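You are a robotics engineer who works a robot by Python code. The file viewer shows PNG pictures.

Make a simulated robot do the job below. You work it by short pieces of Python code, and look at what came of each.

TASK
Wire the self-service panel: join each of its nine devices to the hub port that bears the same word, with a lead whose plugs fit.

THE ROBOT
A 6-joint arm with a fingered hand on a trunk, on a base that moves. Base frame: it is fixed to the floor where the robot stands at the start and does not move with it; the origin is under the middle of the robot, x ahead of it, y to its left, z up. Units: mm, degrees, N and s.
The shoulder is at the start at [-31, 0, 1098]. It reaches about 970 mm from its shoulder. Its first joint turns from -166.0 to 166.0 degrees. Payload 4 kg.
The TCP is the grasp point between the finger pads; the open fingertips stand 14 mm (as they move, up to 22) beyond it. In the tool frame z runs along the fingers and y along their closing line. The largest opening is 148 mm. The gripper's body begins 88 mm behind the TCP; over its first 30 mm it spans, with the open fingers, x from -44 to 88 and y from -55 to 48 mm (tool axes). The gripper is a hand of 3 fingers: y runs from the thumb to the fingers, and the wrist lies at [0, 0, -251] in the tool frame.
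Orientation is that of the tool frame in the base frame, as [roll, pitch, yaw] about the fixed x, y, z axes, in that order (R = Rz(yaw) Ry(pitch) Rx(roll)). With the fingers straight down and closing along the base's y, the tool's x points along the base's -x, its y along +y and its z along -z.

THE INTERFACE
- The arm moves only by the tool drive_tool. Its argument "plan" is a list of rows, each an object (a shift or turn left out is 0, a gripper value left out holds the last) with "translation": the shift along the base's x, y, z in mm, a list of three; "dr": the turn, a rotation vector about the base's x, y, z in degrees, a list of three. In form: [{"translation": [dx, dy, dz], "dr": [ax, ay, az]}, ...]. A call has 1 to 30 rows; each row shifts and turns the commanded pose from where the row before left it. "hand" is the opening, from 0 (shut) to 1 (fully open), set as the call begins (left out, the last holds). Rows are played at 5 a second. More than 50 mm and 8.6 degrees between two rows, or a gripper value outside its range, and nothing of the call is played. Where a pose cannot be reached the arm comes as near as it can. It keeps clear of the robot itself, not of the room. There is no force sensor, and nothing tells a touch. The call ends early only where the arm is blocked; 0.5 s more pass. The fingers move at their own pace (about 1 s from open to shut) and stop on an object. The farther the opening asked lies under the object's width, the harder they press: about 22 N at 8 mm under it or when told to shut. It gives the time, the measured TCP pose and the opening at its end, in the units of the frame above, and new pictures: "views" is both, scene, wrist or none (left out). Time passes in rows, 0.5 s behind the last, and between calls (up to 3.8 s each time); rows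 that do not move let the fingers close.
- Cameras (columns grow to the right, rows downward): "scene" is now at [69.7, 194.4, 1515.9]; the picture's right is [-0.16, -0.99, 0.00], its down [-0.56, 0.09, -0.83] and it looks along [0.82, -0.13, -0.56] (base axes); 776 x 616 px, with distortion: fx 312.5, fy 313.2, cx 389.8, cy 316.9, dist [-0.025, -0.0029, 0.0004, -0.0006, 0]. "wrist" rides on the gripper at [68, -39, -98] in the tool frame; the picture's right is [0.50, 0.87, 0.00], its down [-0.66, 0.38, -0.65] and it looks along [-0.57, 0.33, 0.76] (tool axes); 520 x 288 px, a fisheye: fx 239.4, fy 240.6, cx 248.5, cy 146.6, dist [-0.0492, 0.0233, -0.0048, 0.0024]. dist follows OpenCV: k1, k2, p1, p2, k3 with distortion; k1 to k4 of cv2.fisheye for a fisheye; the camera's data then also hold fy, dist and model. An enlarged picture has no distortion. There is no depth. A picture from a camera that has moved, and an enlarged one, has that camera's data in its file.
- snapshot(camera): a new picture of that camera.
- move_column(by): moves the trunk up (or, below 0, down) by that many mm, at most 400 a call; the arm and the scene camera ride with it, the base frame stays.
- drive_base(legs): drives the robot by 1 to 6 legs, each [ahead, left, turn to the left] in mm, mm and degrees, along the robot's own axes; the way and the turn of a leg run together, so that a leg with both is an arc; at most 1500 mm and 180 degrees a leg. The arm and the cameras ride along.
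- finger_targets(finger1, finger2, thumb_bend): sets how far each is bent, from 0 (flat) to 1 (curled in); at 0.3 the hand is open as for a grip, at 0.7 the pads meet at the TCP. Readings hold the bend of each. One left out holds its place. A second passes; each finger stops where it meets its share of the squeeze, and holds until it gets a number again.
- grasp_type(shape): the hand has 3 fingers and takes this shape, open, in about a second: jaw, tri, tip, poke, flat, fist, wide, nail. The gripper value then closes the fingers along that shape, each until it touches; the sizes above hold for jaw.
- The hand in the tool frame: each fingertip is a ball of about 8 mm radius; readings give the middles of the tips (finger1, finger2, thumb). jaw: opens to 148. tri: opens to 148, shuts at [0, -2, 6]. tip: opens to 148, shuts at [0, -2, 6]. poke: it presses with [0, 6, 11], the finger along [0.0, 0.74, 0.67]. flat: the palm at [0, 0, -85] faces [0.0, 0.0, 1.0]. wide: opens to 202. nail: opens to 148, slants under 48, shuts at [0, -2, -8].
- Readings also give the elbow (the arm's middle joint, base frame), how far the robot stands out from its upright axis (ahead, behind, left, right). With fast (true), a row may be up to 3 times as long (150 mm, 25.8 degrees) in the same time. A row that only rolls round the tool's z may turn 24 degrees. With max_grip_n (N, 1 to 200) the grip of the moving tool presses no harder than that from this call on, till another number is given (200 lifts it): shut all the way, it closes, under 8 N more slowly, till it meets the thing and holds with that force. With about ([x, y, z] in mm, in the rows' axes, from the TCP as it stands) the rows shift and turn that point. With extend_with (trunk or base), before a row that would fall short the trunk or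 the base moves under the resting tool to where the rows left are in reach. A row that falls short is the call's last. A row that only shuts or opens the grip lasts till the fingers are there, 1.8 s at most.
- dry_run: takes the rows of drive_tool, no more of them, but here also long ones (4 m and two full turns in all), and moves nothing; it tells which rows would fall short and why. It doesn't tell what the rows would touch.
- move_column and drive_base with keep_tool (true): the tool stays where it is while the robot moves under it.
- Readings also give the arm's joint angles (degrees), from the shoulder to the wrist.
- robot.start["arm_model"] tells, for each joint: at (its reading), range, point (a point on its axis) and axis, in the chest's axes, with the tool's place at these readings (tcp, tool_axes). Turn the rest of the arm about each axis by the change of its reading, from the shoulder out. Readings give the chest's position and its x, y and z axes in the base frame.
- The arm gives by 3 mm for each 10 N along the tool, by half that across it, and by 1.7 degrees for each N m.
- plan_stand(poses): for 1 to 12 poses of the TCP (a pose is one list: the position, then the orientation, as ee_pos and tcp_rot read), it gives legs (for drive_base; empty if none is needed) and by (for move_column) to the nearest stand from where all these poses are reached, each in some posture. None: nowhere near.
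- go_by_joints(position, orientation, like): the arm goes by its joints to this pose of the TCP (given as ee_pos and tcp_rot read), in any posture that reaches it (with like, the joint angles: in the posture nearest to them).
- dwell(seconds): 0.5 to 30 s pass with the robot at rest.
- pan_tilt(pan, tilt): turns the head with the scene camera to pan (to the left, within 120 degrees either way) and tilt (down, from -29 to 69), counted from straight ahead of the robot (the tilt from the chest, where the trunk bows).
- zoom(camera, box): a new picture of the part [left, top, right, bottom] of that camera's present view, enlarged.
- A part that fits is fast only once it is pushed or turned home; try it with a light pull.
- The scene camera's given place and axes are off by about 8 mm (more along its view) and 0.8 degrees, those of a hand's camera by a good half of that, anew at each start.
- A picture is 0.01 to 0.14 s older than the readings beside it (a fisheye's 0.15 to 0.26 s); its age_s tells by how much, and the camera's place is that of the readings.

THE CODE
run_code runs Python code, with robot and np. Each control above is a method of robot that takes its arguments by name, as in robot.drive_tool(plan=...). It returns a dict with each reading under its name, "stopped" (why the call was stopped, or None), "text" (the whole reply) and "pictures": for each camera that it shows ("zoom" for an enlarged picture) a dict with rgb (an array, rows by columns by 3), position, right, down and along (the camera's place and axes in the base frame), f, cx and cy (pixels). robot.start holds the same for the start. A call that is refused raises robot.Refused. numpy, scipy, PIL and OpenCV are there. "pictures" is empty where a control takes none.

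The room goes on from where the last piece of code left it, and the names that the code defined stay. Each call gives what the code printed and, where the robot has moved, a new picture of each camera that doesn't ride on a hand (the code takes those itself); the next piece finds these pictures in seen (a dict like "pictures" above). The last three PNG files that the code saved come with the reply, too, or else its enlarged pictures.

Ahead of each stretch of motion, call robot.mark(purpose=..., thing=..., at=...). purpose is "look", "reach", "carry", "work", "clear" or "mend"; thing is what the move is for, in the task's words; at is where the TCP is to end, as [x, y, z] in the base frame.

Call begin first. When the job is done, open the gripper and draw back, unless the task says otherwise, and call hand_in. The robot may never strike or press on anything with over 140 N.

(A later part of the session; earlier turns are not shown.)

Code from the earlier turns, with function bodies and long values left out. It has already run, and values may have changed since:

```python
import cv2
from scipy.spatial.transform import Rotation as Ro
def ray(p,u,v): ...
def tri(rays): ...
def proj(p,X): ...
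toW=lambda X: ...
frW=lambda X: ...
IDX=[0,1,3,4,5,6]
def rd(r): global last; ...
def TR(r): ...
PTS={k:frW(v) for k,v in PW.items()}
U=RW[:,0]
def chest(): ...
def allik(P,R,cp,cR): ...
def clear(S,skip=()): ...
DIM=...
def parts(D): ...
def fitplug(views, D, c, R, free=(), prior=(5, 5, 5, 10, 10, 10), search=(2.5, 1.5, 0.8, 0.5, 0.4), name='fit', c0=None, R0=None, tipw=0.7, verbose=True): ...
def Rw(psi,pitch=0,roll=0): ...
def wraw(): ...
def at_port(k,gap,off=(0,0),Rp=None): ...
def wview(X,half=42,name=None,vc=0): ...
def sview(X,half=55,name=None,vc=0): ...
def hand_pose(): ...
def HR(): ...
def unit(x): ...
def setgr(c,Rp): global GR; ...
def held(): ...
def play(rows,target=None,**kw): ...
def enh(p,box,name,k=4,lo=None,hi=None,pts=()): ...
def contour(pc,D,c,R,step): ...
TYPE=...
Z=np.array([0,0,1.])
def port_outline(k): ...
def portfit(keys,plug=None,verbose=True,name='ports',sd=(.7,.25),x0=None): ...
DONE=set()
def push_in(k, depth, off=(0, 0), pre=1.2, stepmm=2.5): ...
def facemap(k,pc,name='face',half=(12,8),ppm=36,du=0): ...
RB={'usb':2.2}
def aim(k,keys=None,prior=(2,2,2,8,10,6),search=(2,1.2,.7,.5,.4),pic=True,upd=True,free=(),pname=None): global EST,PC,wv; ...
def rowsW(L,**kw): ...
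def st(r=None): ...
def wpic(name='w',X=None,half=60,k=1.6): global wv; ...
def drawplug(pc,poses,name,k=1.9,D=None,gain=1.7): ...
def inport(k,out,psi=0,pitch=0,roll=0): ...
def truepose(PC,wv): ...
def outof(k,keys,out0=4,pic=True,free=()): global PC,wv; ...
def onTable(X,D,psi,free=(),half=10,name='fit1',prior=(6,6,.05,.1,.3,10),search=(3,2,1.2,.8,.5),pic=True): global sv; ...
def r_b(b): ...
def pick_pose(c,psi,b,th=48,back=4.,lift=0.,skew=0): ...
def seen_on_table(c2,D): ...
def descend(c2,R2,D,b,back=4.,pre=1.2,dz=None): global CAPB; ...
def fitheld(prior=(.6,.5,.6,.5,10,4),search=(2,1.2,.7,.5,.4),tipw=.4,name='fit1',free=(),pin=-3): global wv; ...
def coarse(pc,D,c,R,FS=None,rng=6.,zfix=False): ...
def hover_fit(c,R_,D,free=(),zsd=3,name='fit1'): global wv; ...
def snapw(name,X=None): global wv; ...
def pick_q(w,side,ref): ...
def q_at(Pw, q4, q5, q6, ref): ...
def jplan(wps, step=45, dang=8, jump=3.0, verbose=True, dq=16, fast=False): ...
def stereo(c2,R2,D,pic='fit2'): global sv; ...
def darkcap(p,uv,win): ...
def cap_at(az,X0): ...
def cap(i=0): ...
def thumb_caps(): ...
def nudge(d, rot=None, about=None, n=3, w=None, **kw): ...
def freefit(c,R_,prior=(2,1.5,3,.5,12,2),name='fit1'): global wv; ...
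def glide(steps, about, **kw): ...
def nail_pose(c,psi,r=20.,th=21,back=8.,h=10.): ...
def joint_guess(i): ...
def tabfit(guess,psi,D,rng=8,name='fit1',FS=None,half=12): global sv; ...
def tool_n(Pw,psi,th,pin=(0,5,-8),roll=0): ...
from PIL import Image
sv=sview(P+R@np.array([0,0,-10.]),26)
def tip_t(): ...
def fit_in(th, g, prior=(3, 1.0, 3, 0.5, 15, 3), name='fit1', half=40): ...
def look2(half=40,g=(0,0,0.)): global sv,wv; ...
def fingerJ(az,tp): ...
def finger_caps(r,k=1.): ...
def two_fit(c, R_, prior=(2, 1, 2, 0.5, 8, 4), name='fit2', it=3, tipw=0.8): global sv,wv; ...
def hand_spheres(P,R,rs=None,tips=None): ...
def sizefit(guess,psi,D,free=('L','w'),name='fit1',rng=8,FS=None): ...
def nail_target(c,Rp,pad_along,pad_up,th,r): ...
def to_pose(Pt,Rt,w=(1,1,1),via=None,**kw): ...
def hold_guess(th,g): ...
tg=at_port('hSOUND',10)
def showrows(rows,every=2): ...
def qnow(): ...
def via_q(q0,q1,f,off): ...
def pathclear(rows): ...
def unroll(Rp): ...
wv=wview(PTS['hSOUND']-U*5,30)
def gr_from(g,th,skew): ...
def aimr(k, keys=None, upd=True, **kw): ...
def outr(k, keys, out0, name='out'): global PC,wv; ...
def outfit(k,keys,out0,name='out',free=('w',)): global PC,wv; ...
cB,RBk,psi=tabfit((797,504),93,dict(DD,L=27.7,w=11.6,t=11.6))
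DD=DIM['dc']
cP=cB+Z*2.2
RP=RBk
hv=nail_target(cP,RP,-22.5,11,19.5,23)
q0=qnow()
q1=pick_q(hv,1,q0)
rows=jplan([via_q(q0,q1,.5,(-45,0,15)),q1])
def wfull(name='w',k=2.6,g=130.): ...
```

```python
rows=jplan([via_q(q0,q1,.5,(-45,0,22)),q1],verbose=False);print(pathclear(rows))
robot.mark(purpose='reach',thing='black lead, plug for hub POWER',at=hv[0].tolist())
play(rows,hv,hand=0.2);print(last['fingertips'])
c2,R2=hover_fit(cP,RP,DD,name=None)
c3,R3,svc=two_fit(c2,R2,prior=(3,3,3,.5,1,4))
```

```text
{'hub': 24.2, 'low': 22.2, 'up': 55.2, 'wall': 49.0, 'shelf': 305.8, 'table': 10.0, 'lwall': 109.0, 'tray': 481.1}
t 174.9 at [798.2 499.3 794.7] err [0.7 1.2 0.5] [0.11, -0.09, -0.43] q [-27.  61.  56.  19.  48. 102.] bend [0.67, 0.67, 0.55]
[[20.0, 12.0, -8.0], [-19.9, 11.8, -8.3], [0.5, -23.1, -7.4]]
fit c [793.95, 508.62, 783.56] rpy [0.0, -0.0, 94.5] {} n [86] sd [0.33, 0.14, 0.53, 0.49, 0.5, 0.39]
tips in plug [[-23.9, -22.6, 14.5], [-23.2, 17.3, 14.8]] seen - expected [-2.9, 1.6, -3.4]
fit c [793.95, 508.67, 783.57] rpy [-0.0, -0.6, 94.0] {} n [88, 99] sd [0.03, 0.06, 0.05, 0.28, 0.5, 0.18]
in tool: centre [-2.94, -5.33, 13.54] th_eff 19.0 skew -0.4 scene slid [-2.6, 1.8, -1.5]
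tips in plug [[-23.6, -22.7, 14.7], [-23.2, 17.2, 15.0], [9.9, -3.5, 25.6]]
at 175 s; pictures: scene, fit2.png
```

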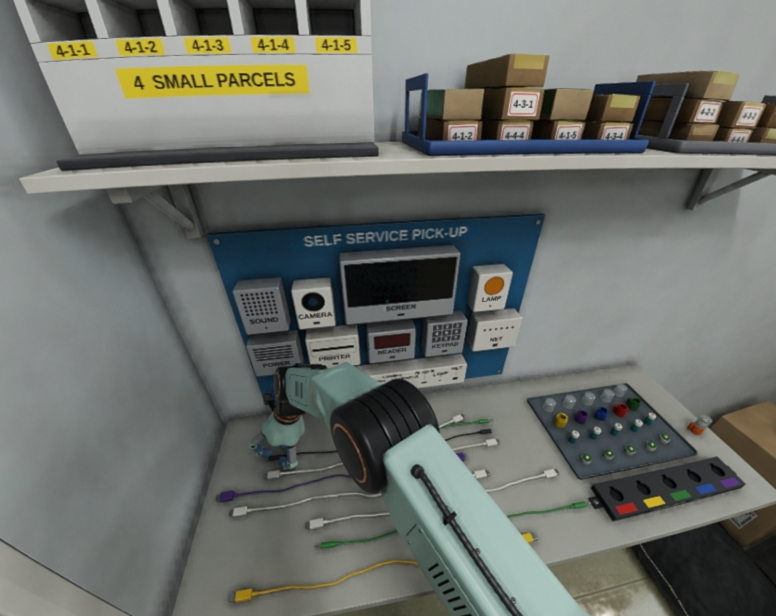

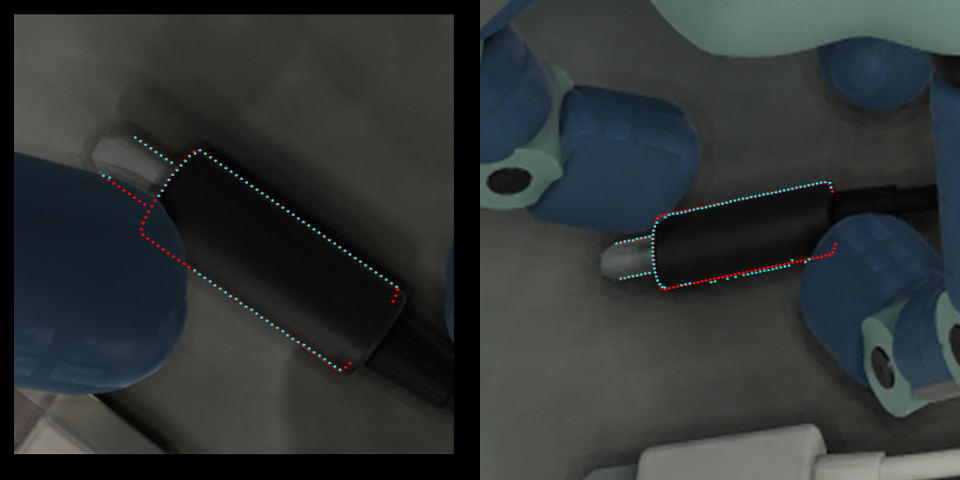

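```python
def on_level(c,z,pc):
    d=c-pc['position'];return pc['position']+d*(z-pc['position'][2])/d[2]
cc=on_level(c3-R3[:,0]*.5,786.8,wv);FS=finger_caps(HR(),.88)
c4,R4,D4=fitplug([(wv,FS)],dict(DD,w=10.95,t=10.95,L=27.3),cc,R3,prior=(3,3,.02,.1,.2,3),search=(1.5,1,.7,.5),free=('L','w'),name='fit2',tipw=.6)
im=np.clip(255*(wv['rgb']/110.)**.7,0,255).astype(np.uint8);k=2.2
im=np.ascontiguousarray(cv2.resize(im,None,fx=k,fy=k,interpolation=cv2.INTER_CUBIC))
for q in parts(D4):
    h=cv2.convexHull(((proj(wv,q@R4.T+c4)+.5)*k-.5).astype(np.float32));cv2.polylines(im,[(h*16).astype(np.int32)],True,(255,0,0),1,cv2.LINE_AA,4)
Image.fromarray(im).save('b.png')
P,R=hand_pose();print(np.round((tip_t()@R.T+P-c4)@R4,1))
```

```text
fit c [796.13, 508.11, 786.8] rpy [-0.0, -0.6, 94.1] {'L': 27.34, 'w': 10.99} n [93] sd [0.04, 0.08, 0.02, 0.2, 0.1, 0.27]
[[-22.9 -20.6  11.5]
 [-22.5  19.3  11.8]
 [ 10.6  -1.4  22.4]]
at 175 s; pictures: fit2.png, b.png
```

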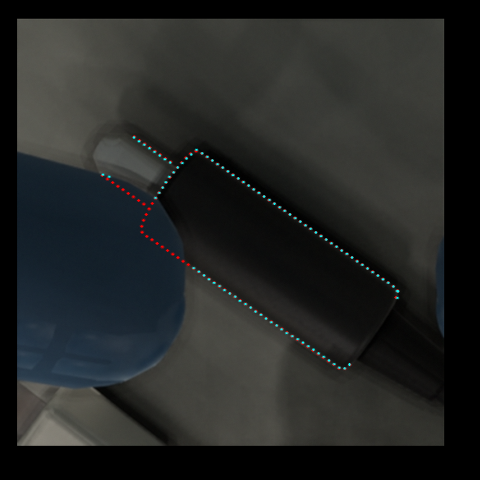

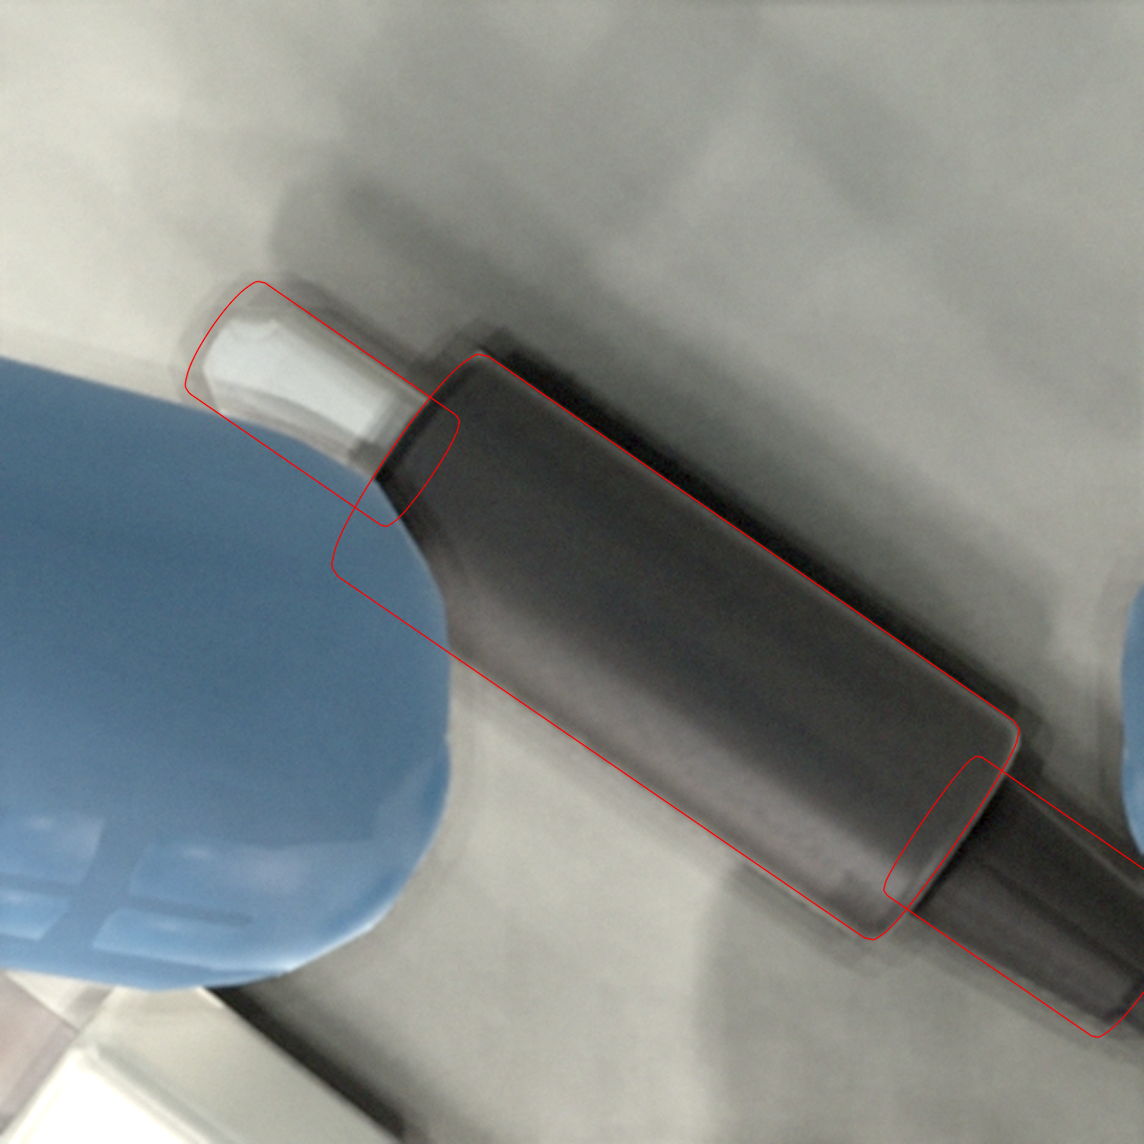

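```python
DIM['dc'].update(L=27.3,w=11.0,t=11.0,Lt=8.9,cut=2.6);DD=DIM['dc']
Pt,Rt=nail_target(c4,R4,-22.3,1.0,19.5,23)
to_pose(Pt,Rt,w=(2,2,1));print(toW(last['ee_pos']),last['fingertips'])
r=rd(robot.drive_tool(plan=[{'translation':[0,0,z]} for z in (-1.8,-1.6,-1.2,0,0,0)],hand=0,max_grip_n=4));print(r['time_s'],r['fingertips'],toW(r['ee_pos']))
c3,R3,svc=two_fit(c4,R4,prior=(4,2,.3,.5,4,4),name=None)
look2(45)
```

```text
t 175.7 asked [-0.7, 0.1, -10.4] left [-1.9, -0.1, -1.0] [-0.3, 0.1, 0.1] None
[799.3 499.  785.9] [[20.0, 12.0, -8.0], [-20.0, 10.9, -8.5], [0.5, -23.1, -7.4]]
177.4 [[10.4, 4.3, -7.7], [-13.1, 7.2, -9.2], [0.5, -14.7, -10.4]] [798.9 500.6 786. ]
fit c [796.92, 508.44, 786.39] rpy [0.0, 0.1, 94.2] {} n [46, 53] sd [0.06, 0.12, 0.08, 0.43, 0.5, 0.3]
in tool: centre [-0.55, -8.51, 1.88] th_eff 20.1 skew -0.2 scene slid [0.2, 1.8, 0.5]
tips in plug [[-15.4, -10.9, 4.6], [-18.5, 12.6, 5.0], [1.6, -1.0, 13.7]]
at 177 s; pictures: scene, two.png
```

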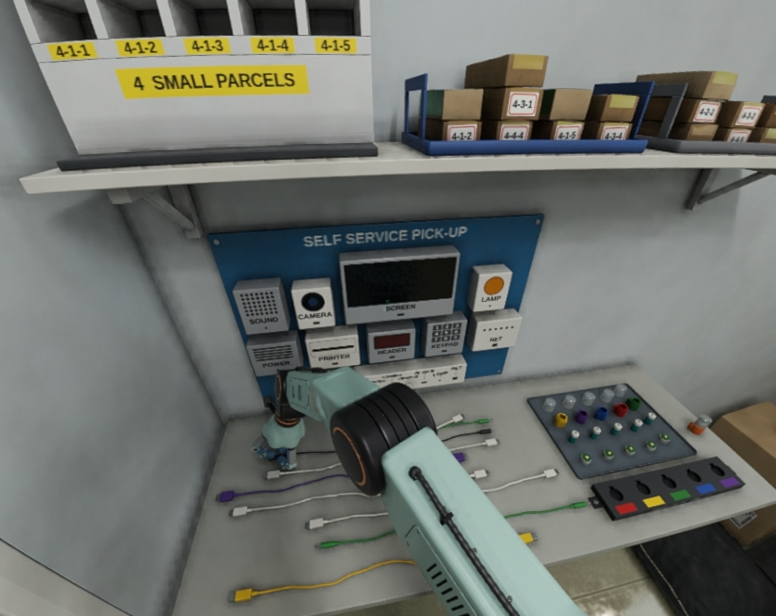

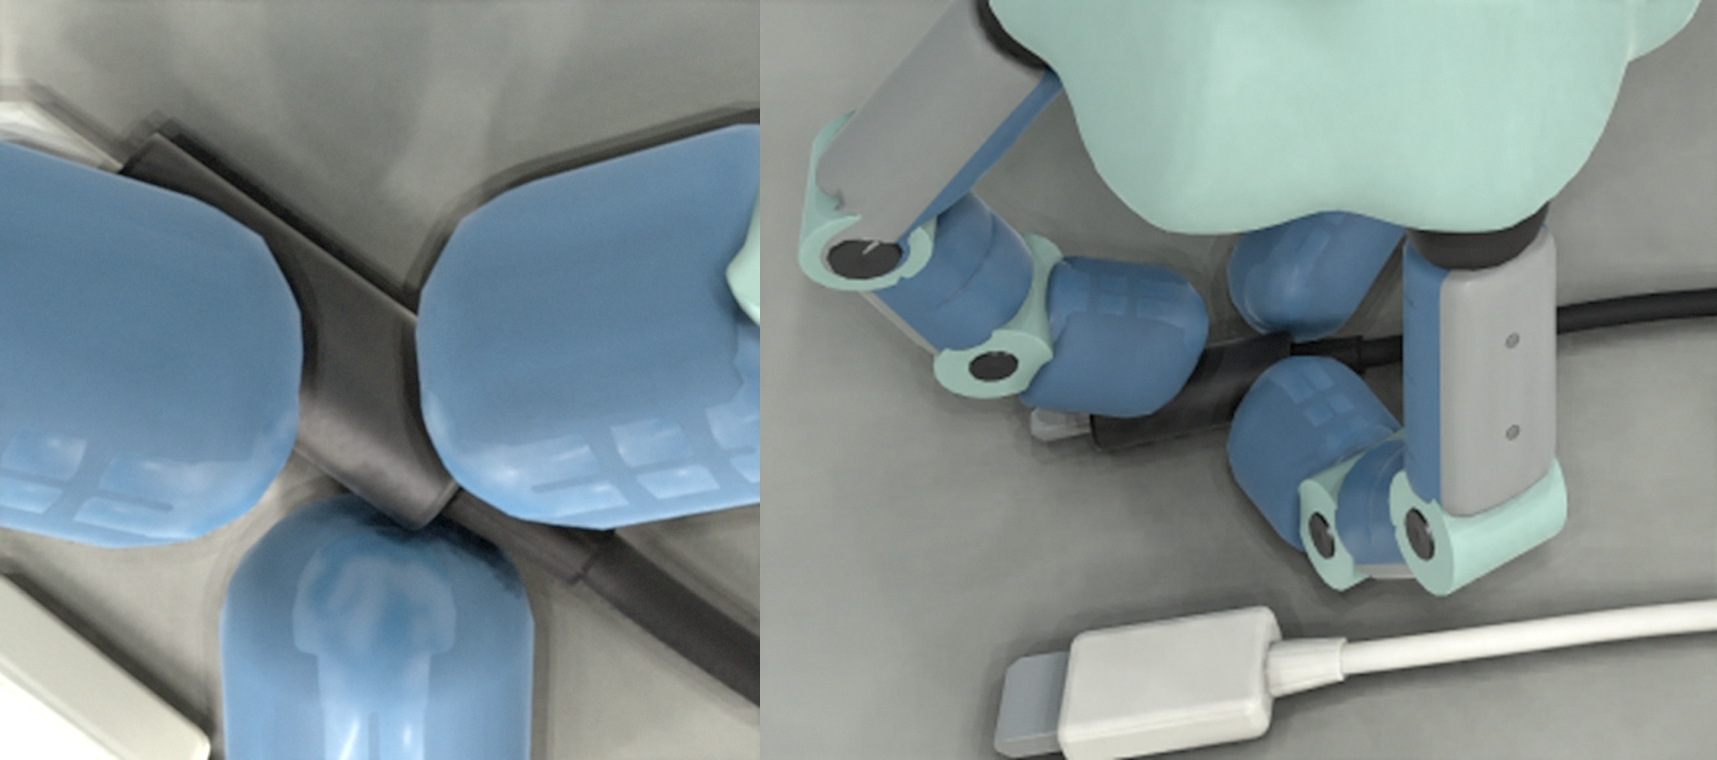

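```python
def lift_round(th0=45,g=(0,-8.5,7.5)):
    global c3,R3,svc
    P,R=hand_pose();ax=R[:,0];ax=ax*np.sign((Ro.from_rotvec(ax*.01).apply(R[:,2])-R[:,2])[2])
    rows=[{'translation':[0,0,3]},{'translation':[0,0,4]},{'translation':[0,0,7],'dr':(ax*4).tolist()},{'translation':[0,0,9],'dr':(ax*7).tolist()},{'translation':[0,0,7],'dr':(ax*7).tolist()}]
    r=rd(robot.drive_tool(plan=rows,max_grip_n=7));print(r['time_s'],r['fingertips'],toW(r['ee_pos']))
    fit_round(th0,g)
def fit_round(th0=45,g=(0,-8.5,7.5)):
    global c3,R3,svc,wv
    c,R_=hold_guess(th0,g);wv=wview(c,45);FS=finger_caps(HR(),.9);c1=coarse(wv,DD,c,R_,FS,rng=6)
    c1,R1,_=fitplug([(wv,FS)],DD,c1,R_,prior=(5,.3,5,.1,15,1),name=None,tipw=.5,c0=c)
    c3,R3,svc=two_fit(c1,R1,prior=(4,.4,3,.1,10,6));setgr(c3,R3)
robot.mark(purpose='carry',thing='black lead, plug for hub POWER',at=(PTS['hPOWER']-U*45).tolist())
lift_round();look2(45)
```

```text
178.8 [[7.5, 1.5, -8.1], [-10.4, 3.7, -8.5], [0.0, -11.3, -10.3]] [797.1 498.7 810.9]
fit c [796.63, 509.26, 815.91] rpy [-0.3, -4.5, 94.6] {} n [46] sd [0.27, 0.26, 0.42, 1.59, 0.18, 0.97]
fit c [796.51, 509.38, 815.75] rpy [-0.0, -8.0, 92.3] {} n [44, 22] sd [0.06, 0.09, 0.09, 0.71, 0.12, 0.48]
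in tool: centre [-0.11, -11.55, 1.63] th_eff 29.4 skew 2.0 scene slid [-1.5, -4.4, -2.0]
tips in plug [[-15.9, -8.2, 2.1], [-18.6, 9.6, 1.3], [-6.1, -0.3, 10.3]]
at 179 s; pictures: scene, fit2.png, two.png
```

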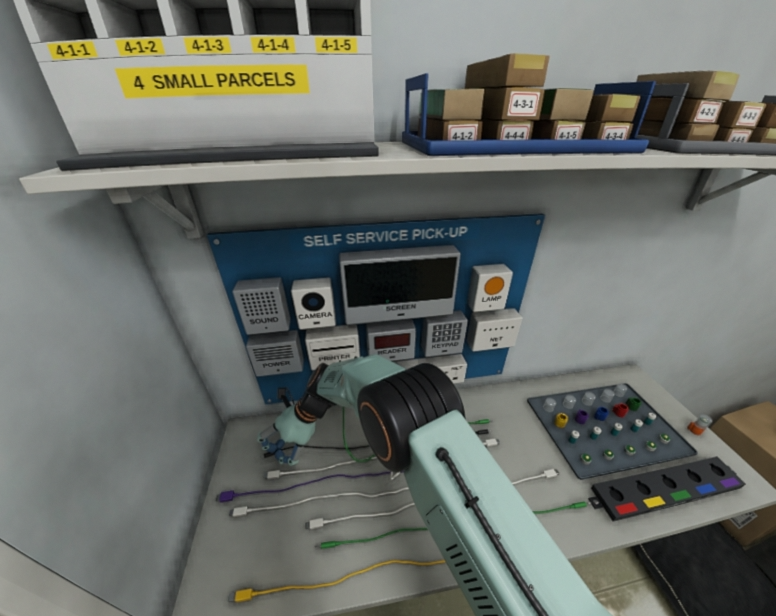

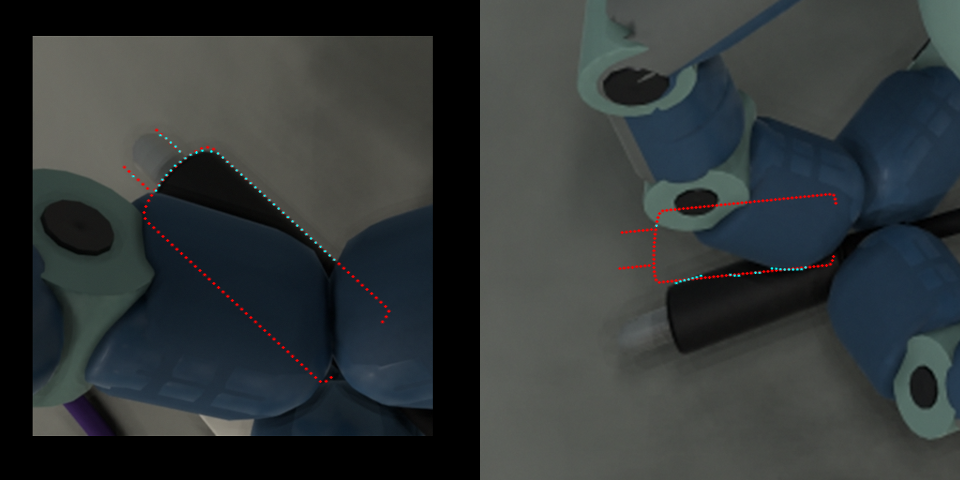

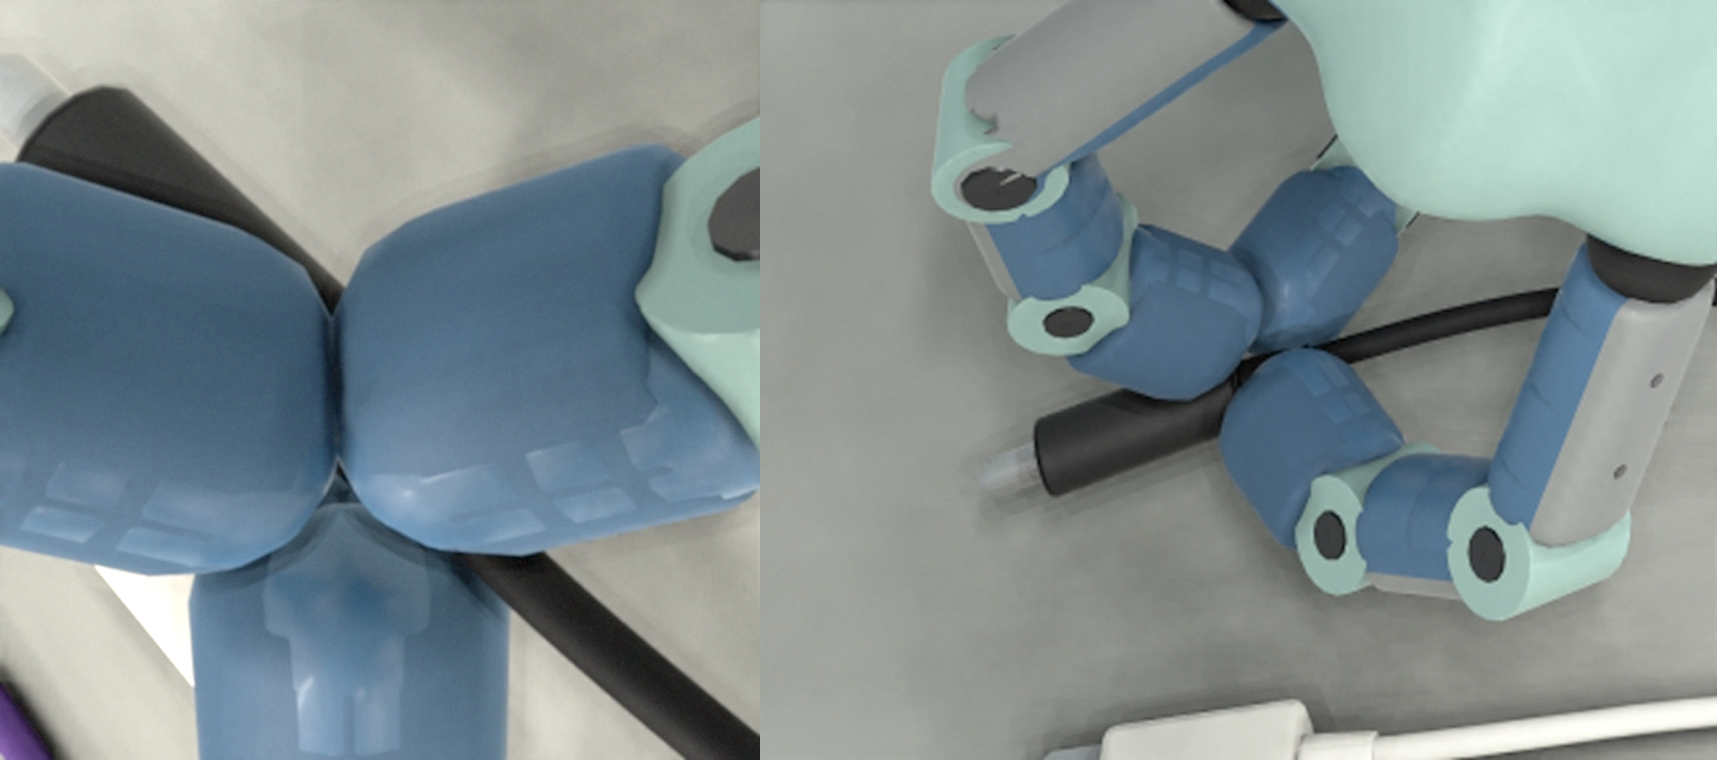

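```python
def coarse2(pc,D,c,R,FS=None,rng=8.,rots=range(-20,21,4),cap=9):
    im=cv2.GaussianBlur(np.sqrt(pc['rgb'].astype(np.float32)+3)*14,(0,0),1.2);gx=cv2.Sobel(im,-1,1,0)/8;gy=cv2.Sobel(im,-1,0,1)/8
    mask=np.ones(im.shape[:2],np.uint8)
    if FS is not None:
        for S in FS:
            uv=proj(pc,S[:3])[0];dd=np.dot(S[:3]-pc['position'],pc['along'])
            if dd>20 and np.linalg.norm(S[:3]-pc['position'])<np.linalg.norm(c-pc['position'])+3 and np.abs(uv).max()<5000: cv2.circle(mask,(int(uv[0]),int(uv[1])),int(S[3]*1.08*pc['f']/dd),0,-1)
    gx*=mask[...,None];gy*=mask[...,None];H,W=mask.shape;s=pc['f']/np.dot(c-pc['position'],pc['along']);best=(-1,)
    f=c+R[:,0]*D['L']/2;a=unit(f-pc['position']);g=np.arange(-rng*s,rng*s+1,max(1,s/4));A,B=[x.ravel() for x in np.meshgrid(g,g)]
    for ro in rots:
        dR=Ro.from_rotvec(a*np.radians(ro)).as_matrix();R2=dR@R;c2=f-R2[:,0]*D['L']/2;K=contour(pc,D,c2,R2,max(2,s*.7));wt=np.where(K[:,0]==0,1,.5)
        x=np.clip((K[:,6]+A[:,None]).round().astype(int),0,W-1);y=np.clip((K[:,7]+B[:,None]).round().astype(int),0,H-1)
        G=np.linalg.norm(gx[y,x]*K[None,:,4:5]+gy[y,x]*K[None,:,5:6],axis=2);sc=(np.minimum(G,cap)*wt).sum(1)*(1-.1*(A*A+B*B)/(rng*s)**2)*(1-.05*(ro/20)**2);j=sc.argmax()
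        if sc[j]>best[0]: best=(sc[j],A[j],B[j],R2)
    uv=proj(pc,f)[0]+best[1:3];o,d=ray(pc,*uv);f2=o+unit(d)*np.linalg.norm(f-o)
    return f2-best[3][:,0]*D['L']/2,best[3]
SLID=np.array([.8,1.,.8])
def fit_round(th0=45,g=(0,-8.5,7.5),name='fit2'):
    global c3,R3,svc,wv,sv
    c,R_=hold_guess(th0,g);wv=wview(c+R_[:,0]*4,42);sv=sview(c+R_[:,0]*4,20);FS=finger_caps(HR(),.9);svc=dict(sv,position=sv['position']+SLID)
    ca,Ra=coarse2(wv,DD,c,R_,FS);cb,Rb=coarse2(svc,DD,c,R_,FS);h=DD['L']/2;fa=ca+Ra[:,0]*h;fb=cb+Rb[:,0]*h
    f=tri([(wv['position'],unit(fa-wv['position'])),(svc['position'],unit(fb-svc['position']))])[0]
    d=unit(np.cross(np.cross(fa-wv['position'],Ra[:,0]),np.cross(fb-svc['position'],Rb[:,0])));d*=np.sign(d@R_[:,0]);y=unit(R_[:,1]-d*(d@R_[:,1]));R1=np.c_[d,y,np.cross(d,y)]
    c3,R3,_=fitplug([(wv,FS),(svc,FS)],DD,f-d*h,R1,prior=(3,3,3,.1,8,8),search=(1.5,1,.7,.5),name=name,tipw=.6)
    P,R=hand_pose();d=R.T@R3[:,0];print('in tool: centre',(R.T@(c3-P)).round(2).tolist(),'th_eff',round(float(np.degrees(np.arctan2(d[2],-d[1]))),1),'skew',round(float(np.degrees(np.arcsin(d[0]))),1))
    print('tips in plug',np.round((tip_t()@R.T+P-c3)@R3,1).tolist());setgr(c3,R3)
fit_round()
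```

```text
fit c [792.89, 513.66, 811.2] rpy [0.3, 5.1, 101.0] {} n [41, 91] sd [0.04, 0.07, 0.05, 0.41, 0.1, 0.29]
in tool: centre [-3.41, -12.4, 7.99] th_eff 42.5 skew -6.7
tips in plug [[-22.3, -8.4, 2.5], [-22.0, 9.6, 1.3], [-13.5, -1.8, 12.7]]
at 179 s; pictures: fit2.png
```

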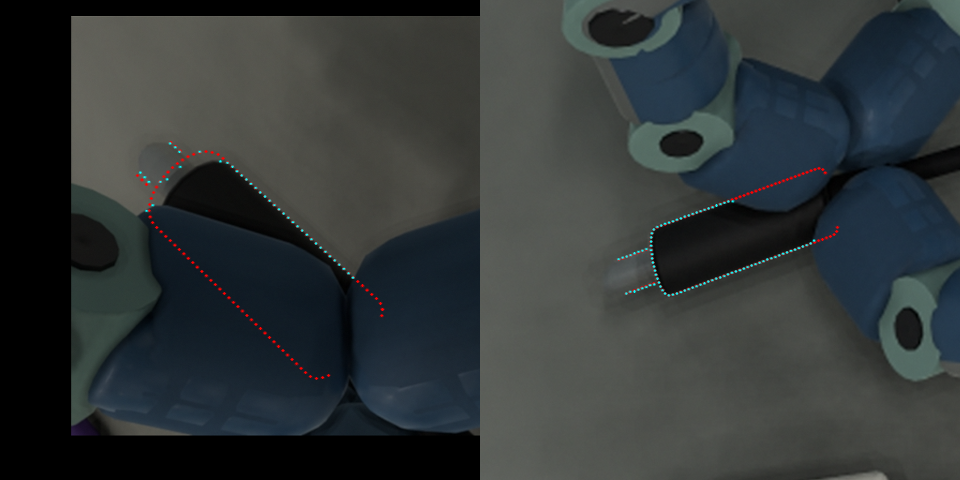

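```python
def fit_round(th0=45,g=(0,-8.5,7.5),name='fit2',cen=.7):
    global c3,R3,svc,wv,sv
    c,R_=hold_guess(th0,g);wv=wview(c+R_[:,0]*4,42);sv=sview(c+R_[:,0]*4,20);FS=finger_caps(HR(),.9);svc=dict(sv,position=sv['position']+SLID);h=DD['L']/2;P,R=hand_pose()
    ca,Ra=coarse2(wv,DD,c,R_,FS);cb,Rb=coarse2(svc,DD,c,R_,FS)
    for it in range(3):
        fa=ca+Ra[:,0]*h;fb=cb+Rb[:,0]*h;da=unit(fa-wv['position']);db=unit(fb-svc['position'])
        d=unit(np.cross(np.cross(da,Ra[:,0]),np.cross(db,Rb[:,0])));d*=np.sign(d@R_[:,0]);y=unit(R_[:,1]-d*(d@R_[:,1]));R1=np.c_[d,y,np.cross(d,y)]
        t=np.linalg.lstsq(np.c_[da,-db],fb-fa,rcond=None)[0];f=fa+da*t[0]
        off=((tip_t()[:2].mean(0)@R.T+P)-f)@R1[:,1];f=f+da*cen*off/(da@R1[:,1])
        e=f-fb;svc['position']=svc['position']+e-db*(e@db);c3,R3=f-d*h,R1
        if it<2:
            ca,Ra,_=fitplug([(wv,FS)],DD,c3,R3,prior=(3,.5,.5,.1,3,3),search=(1.2,.8,.5),name=None,verbose=False,tipw=.5,free=('w',))
            cb,Rb,_=fitplug([(svc,FS)],DD,c3,R3,prior=(3,2,2,.1,3,3),search=(1.2,.8,.5),name=None,verbose=False,tipw=.5)
    fitplug([(wv,FS),(svc,FS)],DD,c3,R3,prior=(.01,)*6,search=(.5,),name=name,verbose=False)
    d=R.T@R3[:,0];print('in tool: centre',(R.T@(c3-P)).round(2).tolist(),'th_eff',round(float(np.degrees(np.arctan2(d[2],-d[1]))),1),'skew',round(float(np.degrees(np.arcsin(d[0]))),1),'slid',(svc['position']-sv['position']).round(1).tolist())
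    print('tips in plug',np.round((tip_t()@R.T+P-c3)@R3,1).tolist());setgr(c3,R3)
fit_round()
```

```text
in tool: centre [-3.9, -10.92, 7.59] th_eff 42.6 skew -6.7 slid [0.3, -0.4, 0.1]
tips in plug [[-21.0, -9.0, 3.1], [-20.7, 9.0, 1.9], [-12.2, -2.5, 13.4]]
at 179 s; pictures: fit2.png
```

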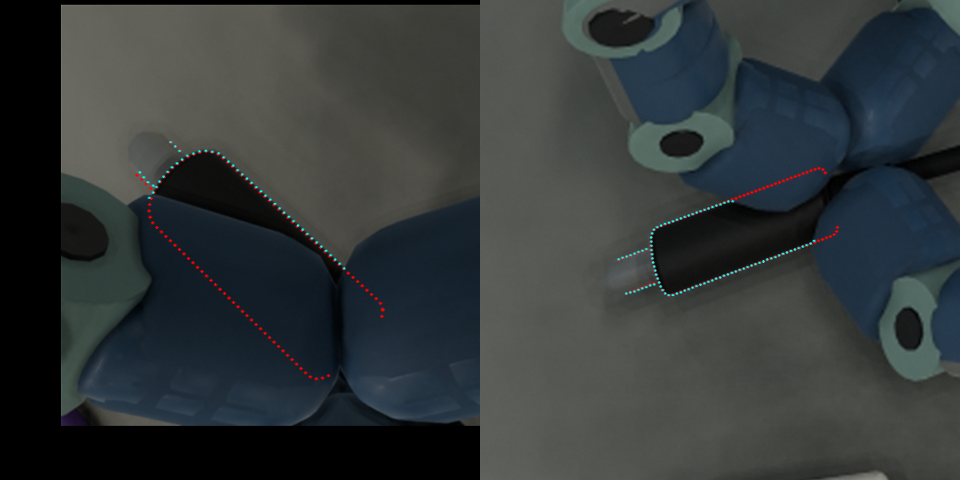

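```python
print(TYPE);_clear0=clear if '_clear0' not in globals() else _clear0
SKIP=set()
def plug_spheres(k):
    p=toW(PTS[k]);D=DIM[TYPE[k[1:]]];out=[];r=D['t']/2;hw=max(D['w']/2-r,0)
    for s in (3,10,17,24):
        for y in {-hw,0,hw}: out.append([p[0]-s,p[1]+y,p[2],r+.3])
    for s,dz,rr in ((31,0,3.6),(37,0,3.2),(45,-.5,2.5),(53,-2.5,2.5),(61,-6,2.5),(68,-11,2.5)): out.append([p[0]-s,p[1],p[2]+dz,rr])
    return out
def clear(S,skip=()):
    out=_clear0(S,skip);Q=np.array([s for k in DONE-SKIP for s in plug_spheres(k)])
    out['plugs']=round(float((np.linalg.norm(S[:,None,:3]-Q[None,:,:3],axis=2)-S[:,3:4]-Q[None,:,3]).min()),1);return out
def ik_list(k,Rp=None,gap=10):
    cp,cR=chest();P,R=at_port(k,gap,Rp=Rp);return [np.round(s)[IDX].astype(int).tolist() for s in allik(P,R,cp,cR)]
RS=(8,11,11)
print(clear(hand_spheres(*at_port('hPOWER',-DD['Lt']),tips=last['fingertips'])),ik_list('hPOWER'))
def plan_port(k,side,f=.45,off=(-48,4,4),gap=9,Rp=None,pregap=36,preoff=(6,0)):
    global tg,rows
    tg=at_port(k,gap,Rp=Rp);pre=at_port(k,pregap,off=preoff,Rp=Rp);q0=qnow();q1=pick_q(pre,side,q0)
    rows=jplan([via_q(q0,q1,f,off),q1,(*tg,side)]);showrows(rows);pc_=pathclear(rows);print(pc_);return min(pc_.values())
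plan_port('hPOWER',-1,off=(-35,4,6))
```

```text
{'POWER': 'dc', 'SOUND': 'jack', 'LAMP': 'jack', 'SCREEN': 'hdmi', 'NET': 'net', 'KEYPAD': 'usb', 'CAMERA': 'usb', 'PRINTER': 'usb', 'READER': 'usb'}
{'hub': 3.5, 'low': 14.2, 'up': 112.4, 'wall': 52.0, 'shelf': 317.0, 'table': 98.5, 'lwall': 233.0, 'tray': 516.2, 'plugs': 3.7} [[-31, 40, 95, -90, 28, -63], [-31, 40, 95, 90, -28, 117]]
rows 16 max 23 7.7 clear {'hub': 21.6, 'low': 23.0, 'table': 24.1, 'plugs': 8.3} q [[-21, 58, 65, 47, 46, 74], [-28, 46, 86, 65, 12, 96], [-33, 38, 100, 87, -30, 122], [-31, 40, 95, 90, -28, 117]]
path [[797, 499, 811], [796, 513, 826], [801, 517, 841], [807, 507, 851], [815, 486, 860], [830, 454, 868], [830, 421, 878], [822, 383, 887], [843, 365, 887]]
dry: every row is in reach
[([789, 541, 815], [0, 5, 97]), ([800, 553, 833], [1, 5, 82]), ([816, 547, 846], [2, 4, 67]), ([831, 528, 855], [3, 4, 52]), ([854, 493, 863], [-1, 4, 40]), ([862, 456, 873], [-1, 2, 26]), ([862, 412, 884], [-1, 0, 12]), ([860, 370, 888], [0, 0, -1]), ([879, 367, 889], [0, 0, 0])]
{'hub': 21.6, 'low': 22.8, 'up': 67.3, 'wall': 48.4, 'shelf': 319.6, 'table': 26.0, 'lwall': 126.4, 'tray': 516.2, 'plugs': 8.3}
at 179 s; pictures: scene
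```

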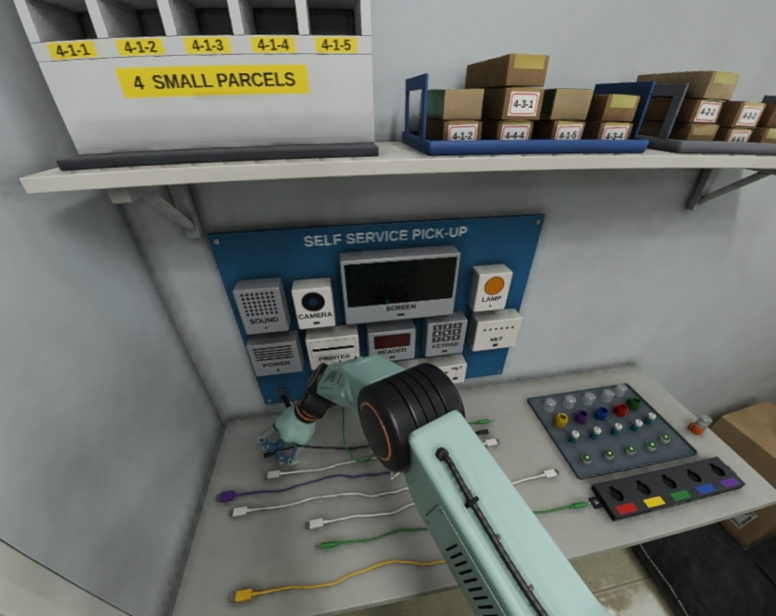

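```python
c,R_=held();RpP=Rw(0,0,-8)
print(clear(hand_spheres(*at_port('hPOWER',-DD['Lt'],Rp=RpP),tips=last['fingertips'])))
m=plan_port('hPOWER',-1,off=(-40,-24,4),Rp=RpP)
if m>7:
    robot.mark(purpose='carry',thing='black lead, plug for hub POWER',at=tg[0].tolist())
    r=play(rows,tg);print(r['fingertips'])
    aimr('hPOWER',keys=['hPOWER','hSCREEN'],pname='ports')
```

```text
{'hub': 3.5, 'low': 14.4, 'up': 105.2, 'wall': 52.0, 'shelf': 321.2, 'table': 94.7, 'lwall': 207.7, 'tray': 533.3, 'plugs': 7.8}
rows 16 max 22 7.6 clear {'hub': 21.6, 'low': 21.8, 'table': 24.1, 'plugs': 9.6} q [[-21, 58, 65, 47, 46, 74], [-27, 45, 88, 68, 9, 91], [-35, 40, 96, 94, -37, 112], [-33, 42, 92, 96, -36, 107]]
path [[797, 499, 811], [795, 502, 826], [800, 501, 839], [810, 492, 849], [820, 477, 857], [837, 448, 865], [837, 419, 876], [826, 384, 887], [843, 365, 887]]
dry: every row is in reach
[([788, 536, 815], [0, 5, 97]), ([799, 539, 832], [1, 5, 83]), ([816, 532, 843], [0, 5, 69]), ([834, 516, 852], [0, 5, 55]), ([858, 487, 859], [-5, 5, 44]), ([869, 454, 870], [-6, 3, 29]), ([867, 413, 882], [-8, 1, 14]), ([858, 371, 888], [-8, 0, -1]), ([879, 367, 889], [-8, 0, 0])]
{'hub': 21.6, 'low': 21.8, 'up': 67.3, 'wall': 48.6, 'shelf': 323.8, 'table': 26.1, 'lwall': 140.0, 'tray': 533.2, 'plugs': 9.7}
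t 182.5 at [843.  365.6 885.9] err [-0.2  0.7 -1.5] [0.15, 0.01, 0.15] q [-33.  42.  92.  96. -36. 107.] bend [0.75, 0.74, 0.62]
[[7.6, 1.9, -7.6], [-9.6, 3.1, -9.3], [0.4, -9.9, -9.6]]
fit c [855.48, 368.21, 887.12] rpy [-7.9, -6.3, 1.0] {'w': 10.82} n [35] sd [0.43, 0.11, 0.37, 0.13, 0.76, 0.11]
ports [('hPOWER', 30)] corr [1.37, 0.47, -0.52, -0.21, 0.51, 0.1] bias -0.93 rms 0.52
tips in plug [[-19.7, -9.1, 4.5], [-19.6, 8.2, 4.9]] change [-0.9, 0.0, 0.3] [-0.0, -6.3, 0.0]
tip - port [-12.41, 0.74, -0.86] rpy [-8.0, -5.8, 1.1]
at 182 s; pictures: scene, ports.png, aim.png
```

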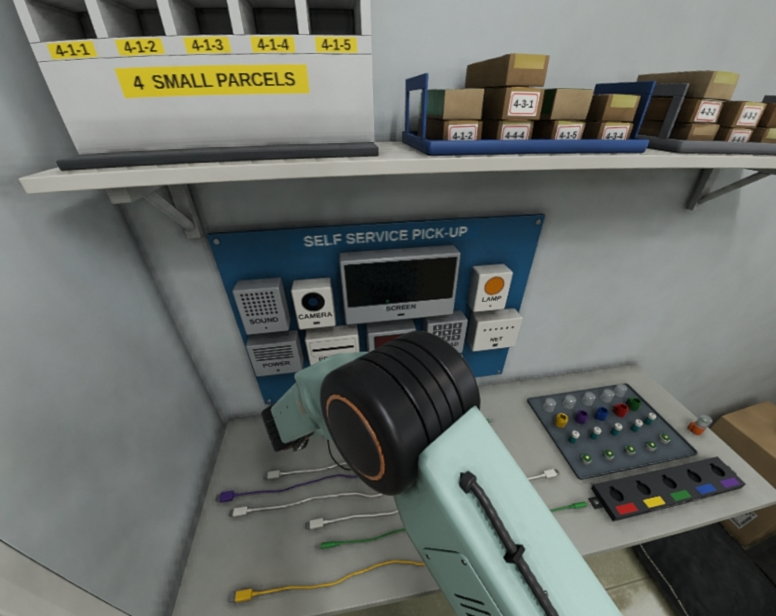

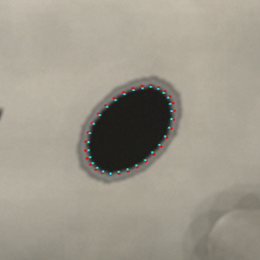

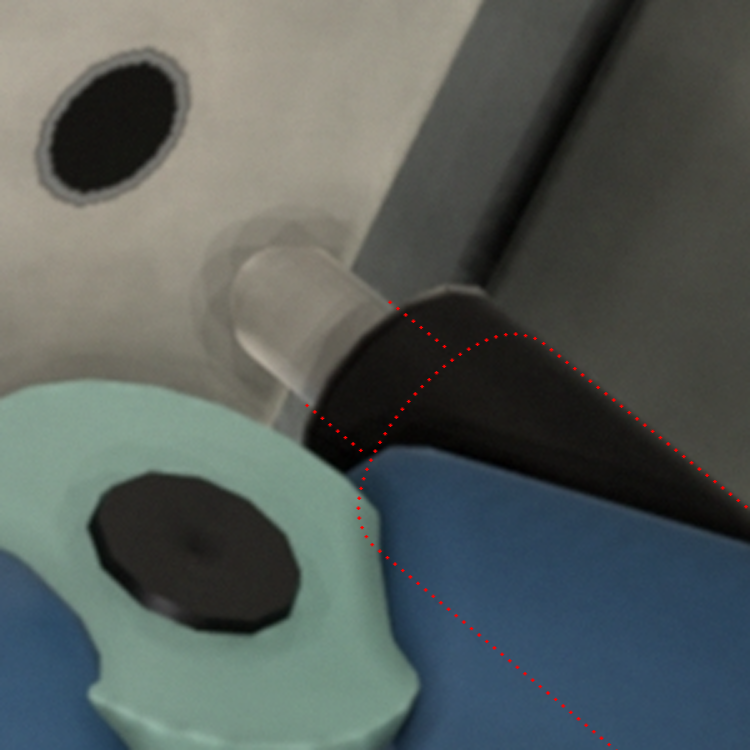

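```python
c,R_=held();c=c+R_[:,0]*4;wv=wview(c+R_[:,0]*8,30);FS=finger_caps(HR(),.9)
res=[]
for sk in (-12,-6,0,6):
    P,R=hand_pose();ca,Ra=c.copy(),R_.copy()
    # turn within the plane of view, about the pinch point
    pv=ca-Ra[:,0]*23;n=unit(np.cross(Ra[:,0],ca-wv['position']));dR=Ro.from_rotvec(n*np.radians(sk)).as_matrix();Ra=dR@Ra;ca=pv+Ra[:,0]*23
    ca,Ra=coarse2(wv,DD,ca,Ra,FS,rng=5,rots=range(-6,7,2))
    c2,R2,D2=fitplug([(wv,FS)],DD,ca,Ra,prior=(5,5,5,.1,8,8),search=(1.2,.8,.5,.4),name='t',tipw=1,verbose=False)
    d=R.T@R2[:,0];print(sk,'centre',(R.T@(c2-P)).round(2).tolist(),'th',round(float(np.degrees(np.arctan2(d[2],-d[1]))),1),'skew',round(float(np.degrees(np.arcsin(d[0]))),1),np.round((tip_t()@R.T+P-c2)@R2,1).tolist());res.append((c2,R2))
im=np.clip(255*(wv['rgb']/150.)**.6,0,255).astype(np.uint8);k=2.4
im=np.ascontiguousarray(cv2.resize(im,None,fx=k,fy=k,interpolation=cv2.INTER_CUBIC));Image.fromarray(im).save('a.png')
for (c2,R2),col in zip(res[::3],[(255,0,0),(0,255,0)]):
  for q in parts(DD)[:2]:
    h=cv2.convexHull(((proj(wv,q@R2.T+c2)+.5)*k-.5).astype(np.float32));cv2.polylines(im,[(h*16).astype(np.int32)],True,col,1,cv2.LINE_AA,4)
Image.fromarray(im).save('b.png');wfull()
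```

```text
-12 centre [-4.69, -12.93, 9.45] th 36.2 skew -6.5 [[-23.3, -9.7, 5.1], [-23.3, 7.7, 5.6], [-14.2, -3.3, 13.6]]
-6 centre [-4.44, -13.16, 9.14] th 39.9 skew -8.9 [[-23.9, -8.4, 3.2], [-23.2, 8.9, 3.7], [-15.1, -2.5, 12.3]]
0 centre [-4.43, -13.23, 9.15] th 40.9 skew -9.6 [[-24.1, -8.1, 2.8], [-23.2, 9.2, 3.2], [-15.4, -2.3, 12.0]]
6 centre [-4.59, -13.32, 9.46] th 42.5 skew -10.7 [[-24.6, -7.7, 2.2], [-23.4, 9.5, 2.8], [-16.1, -2.1, 11.7]]
at 182 s; pictures: a.png, b.png, w.png
```

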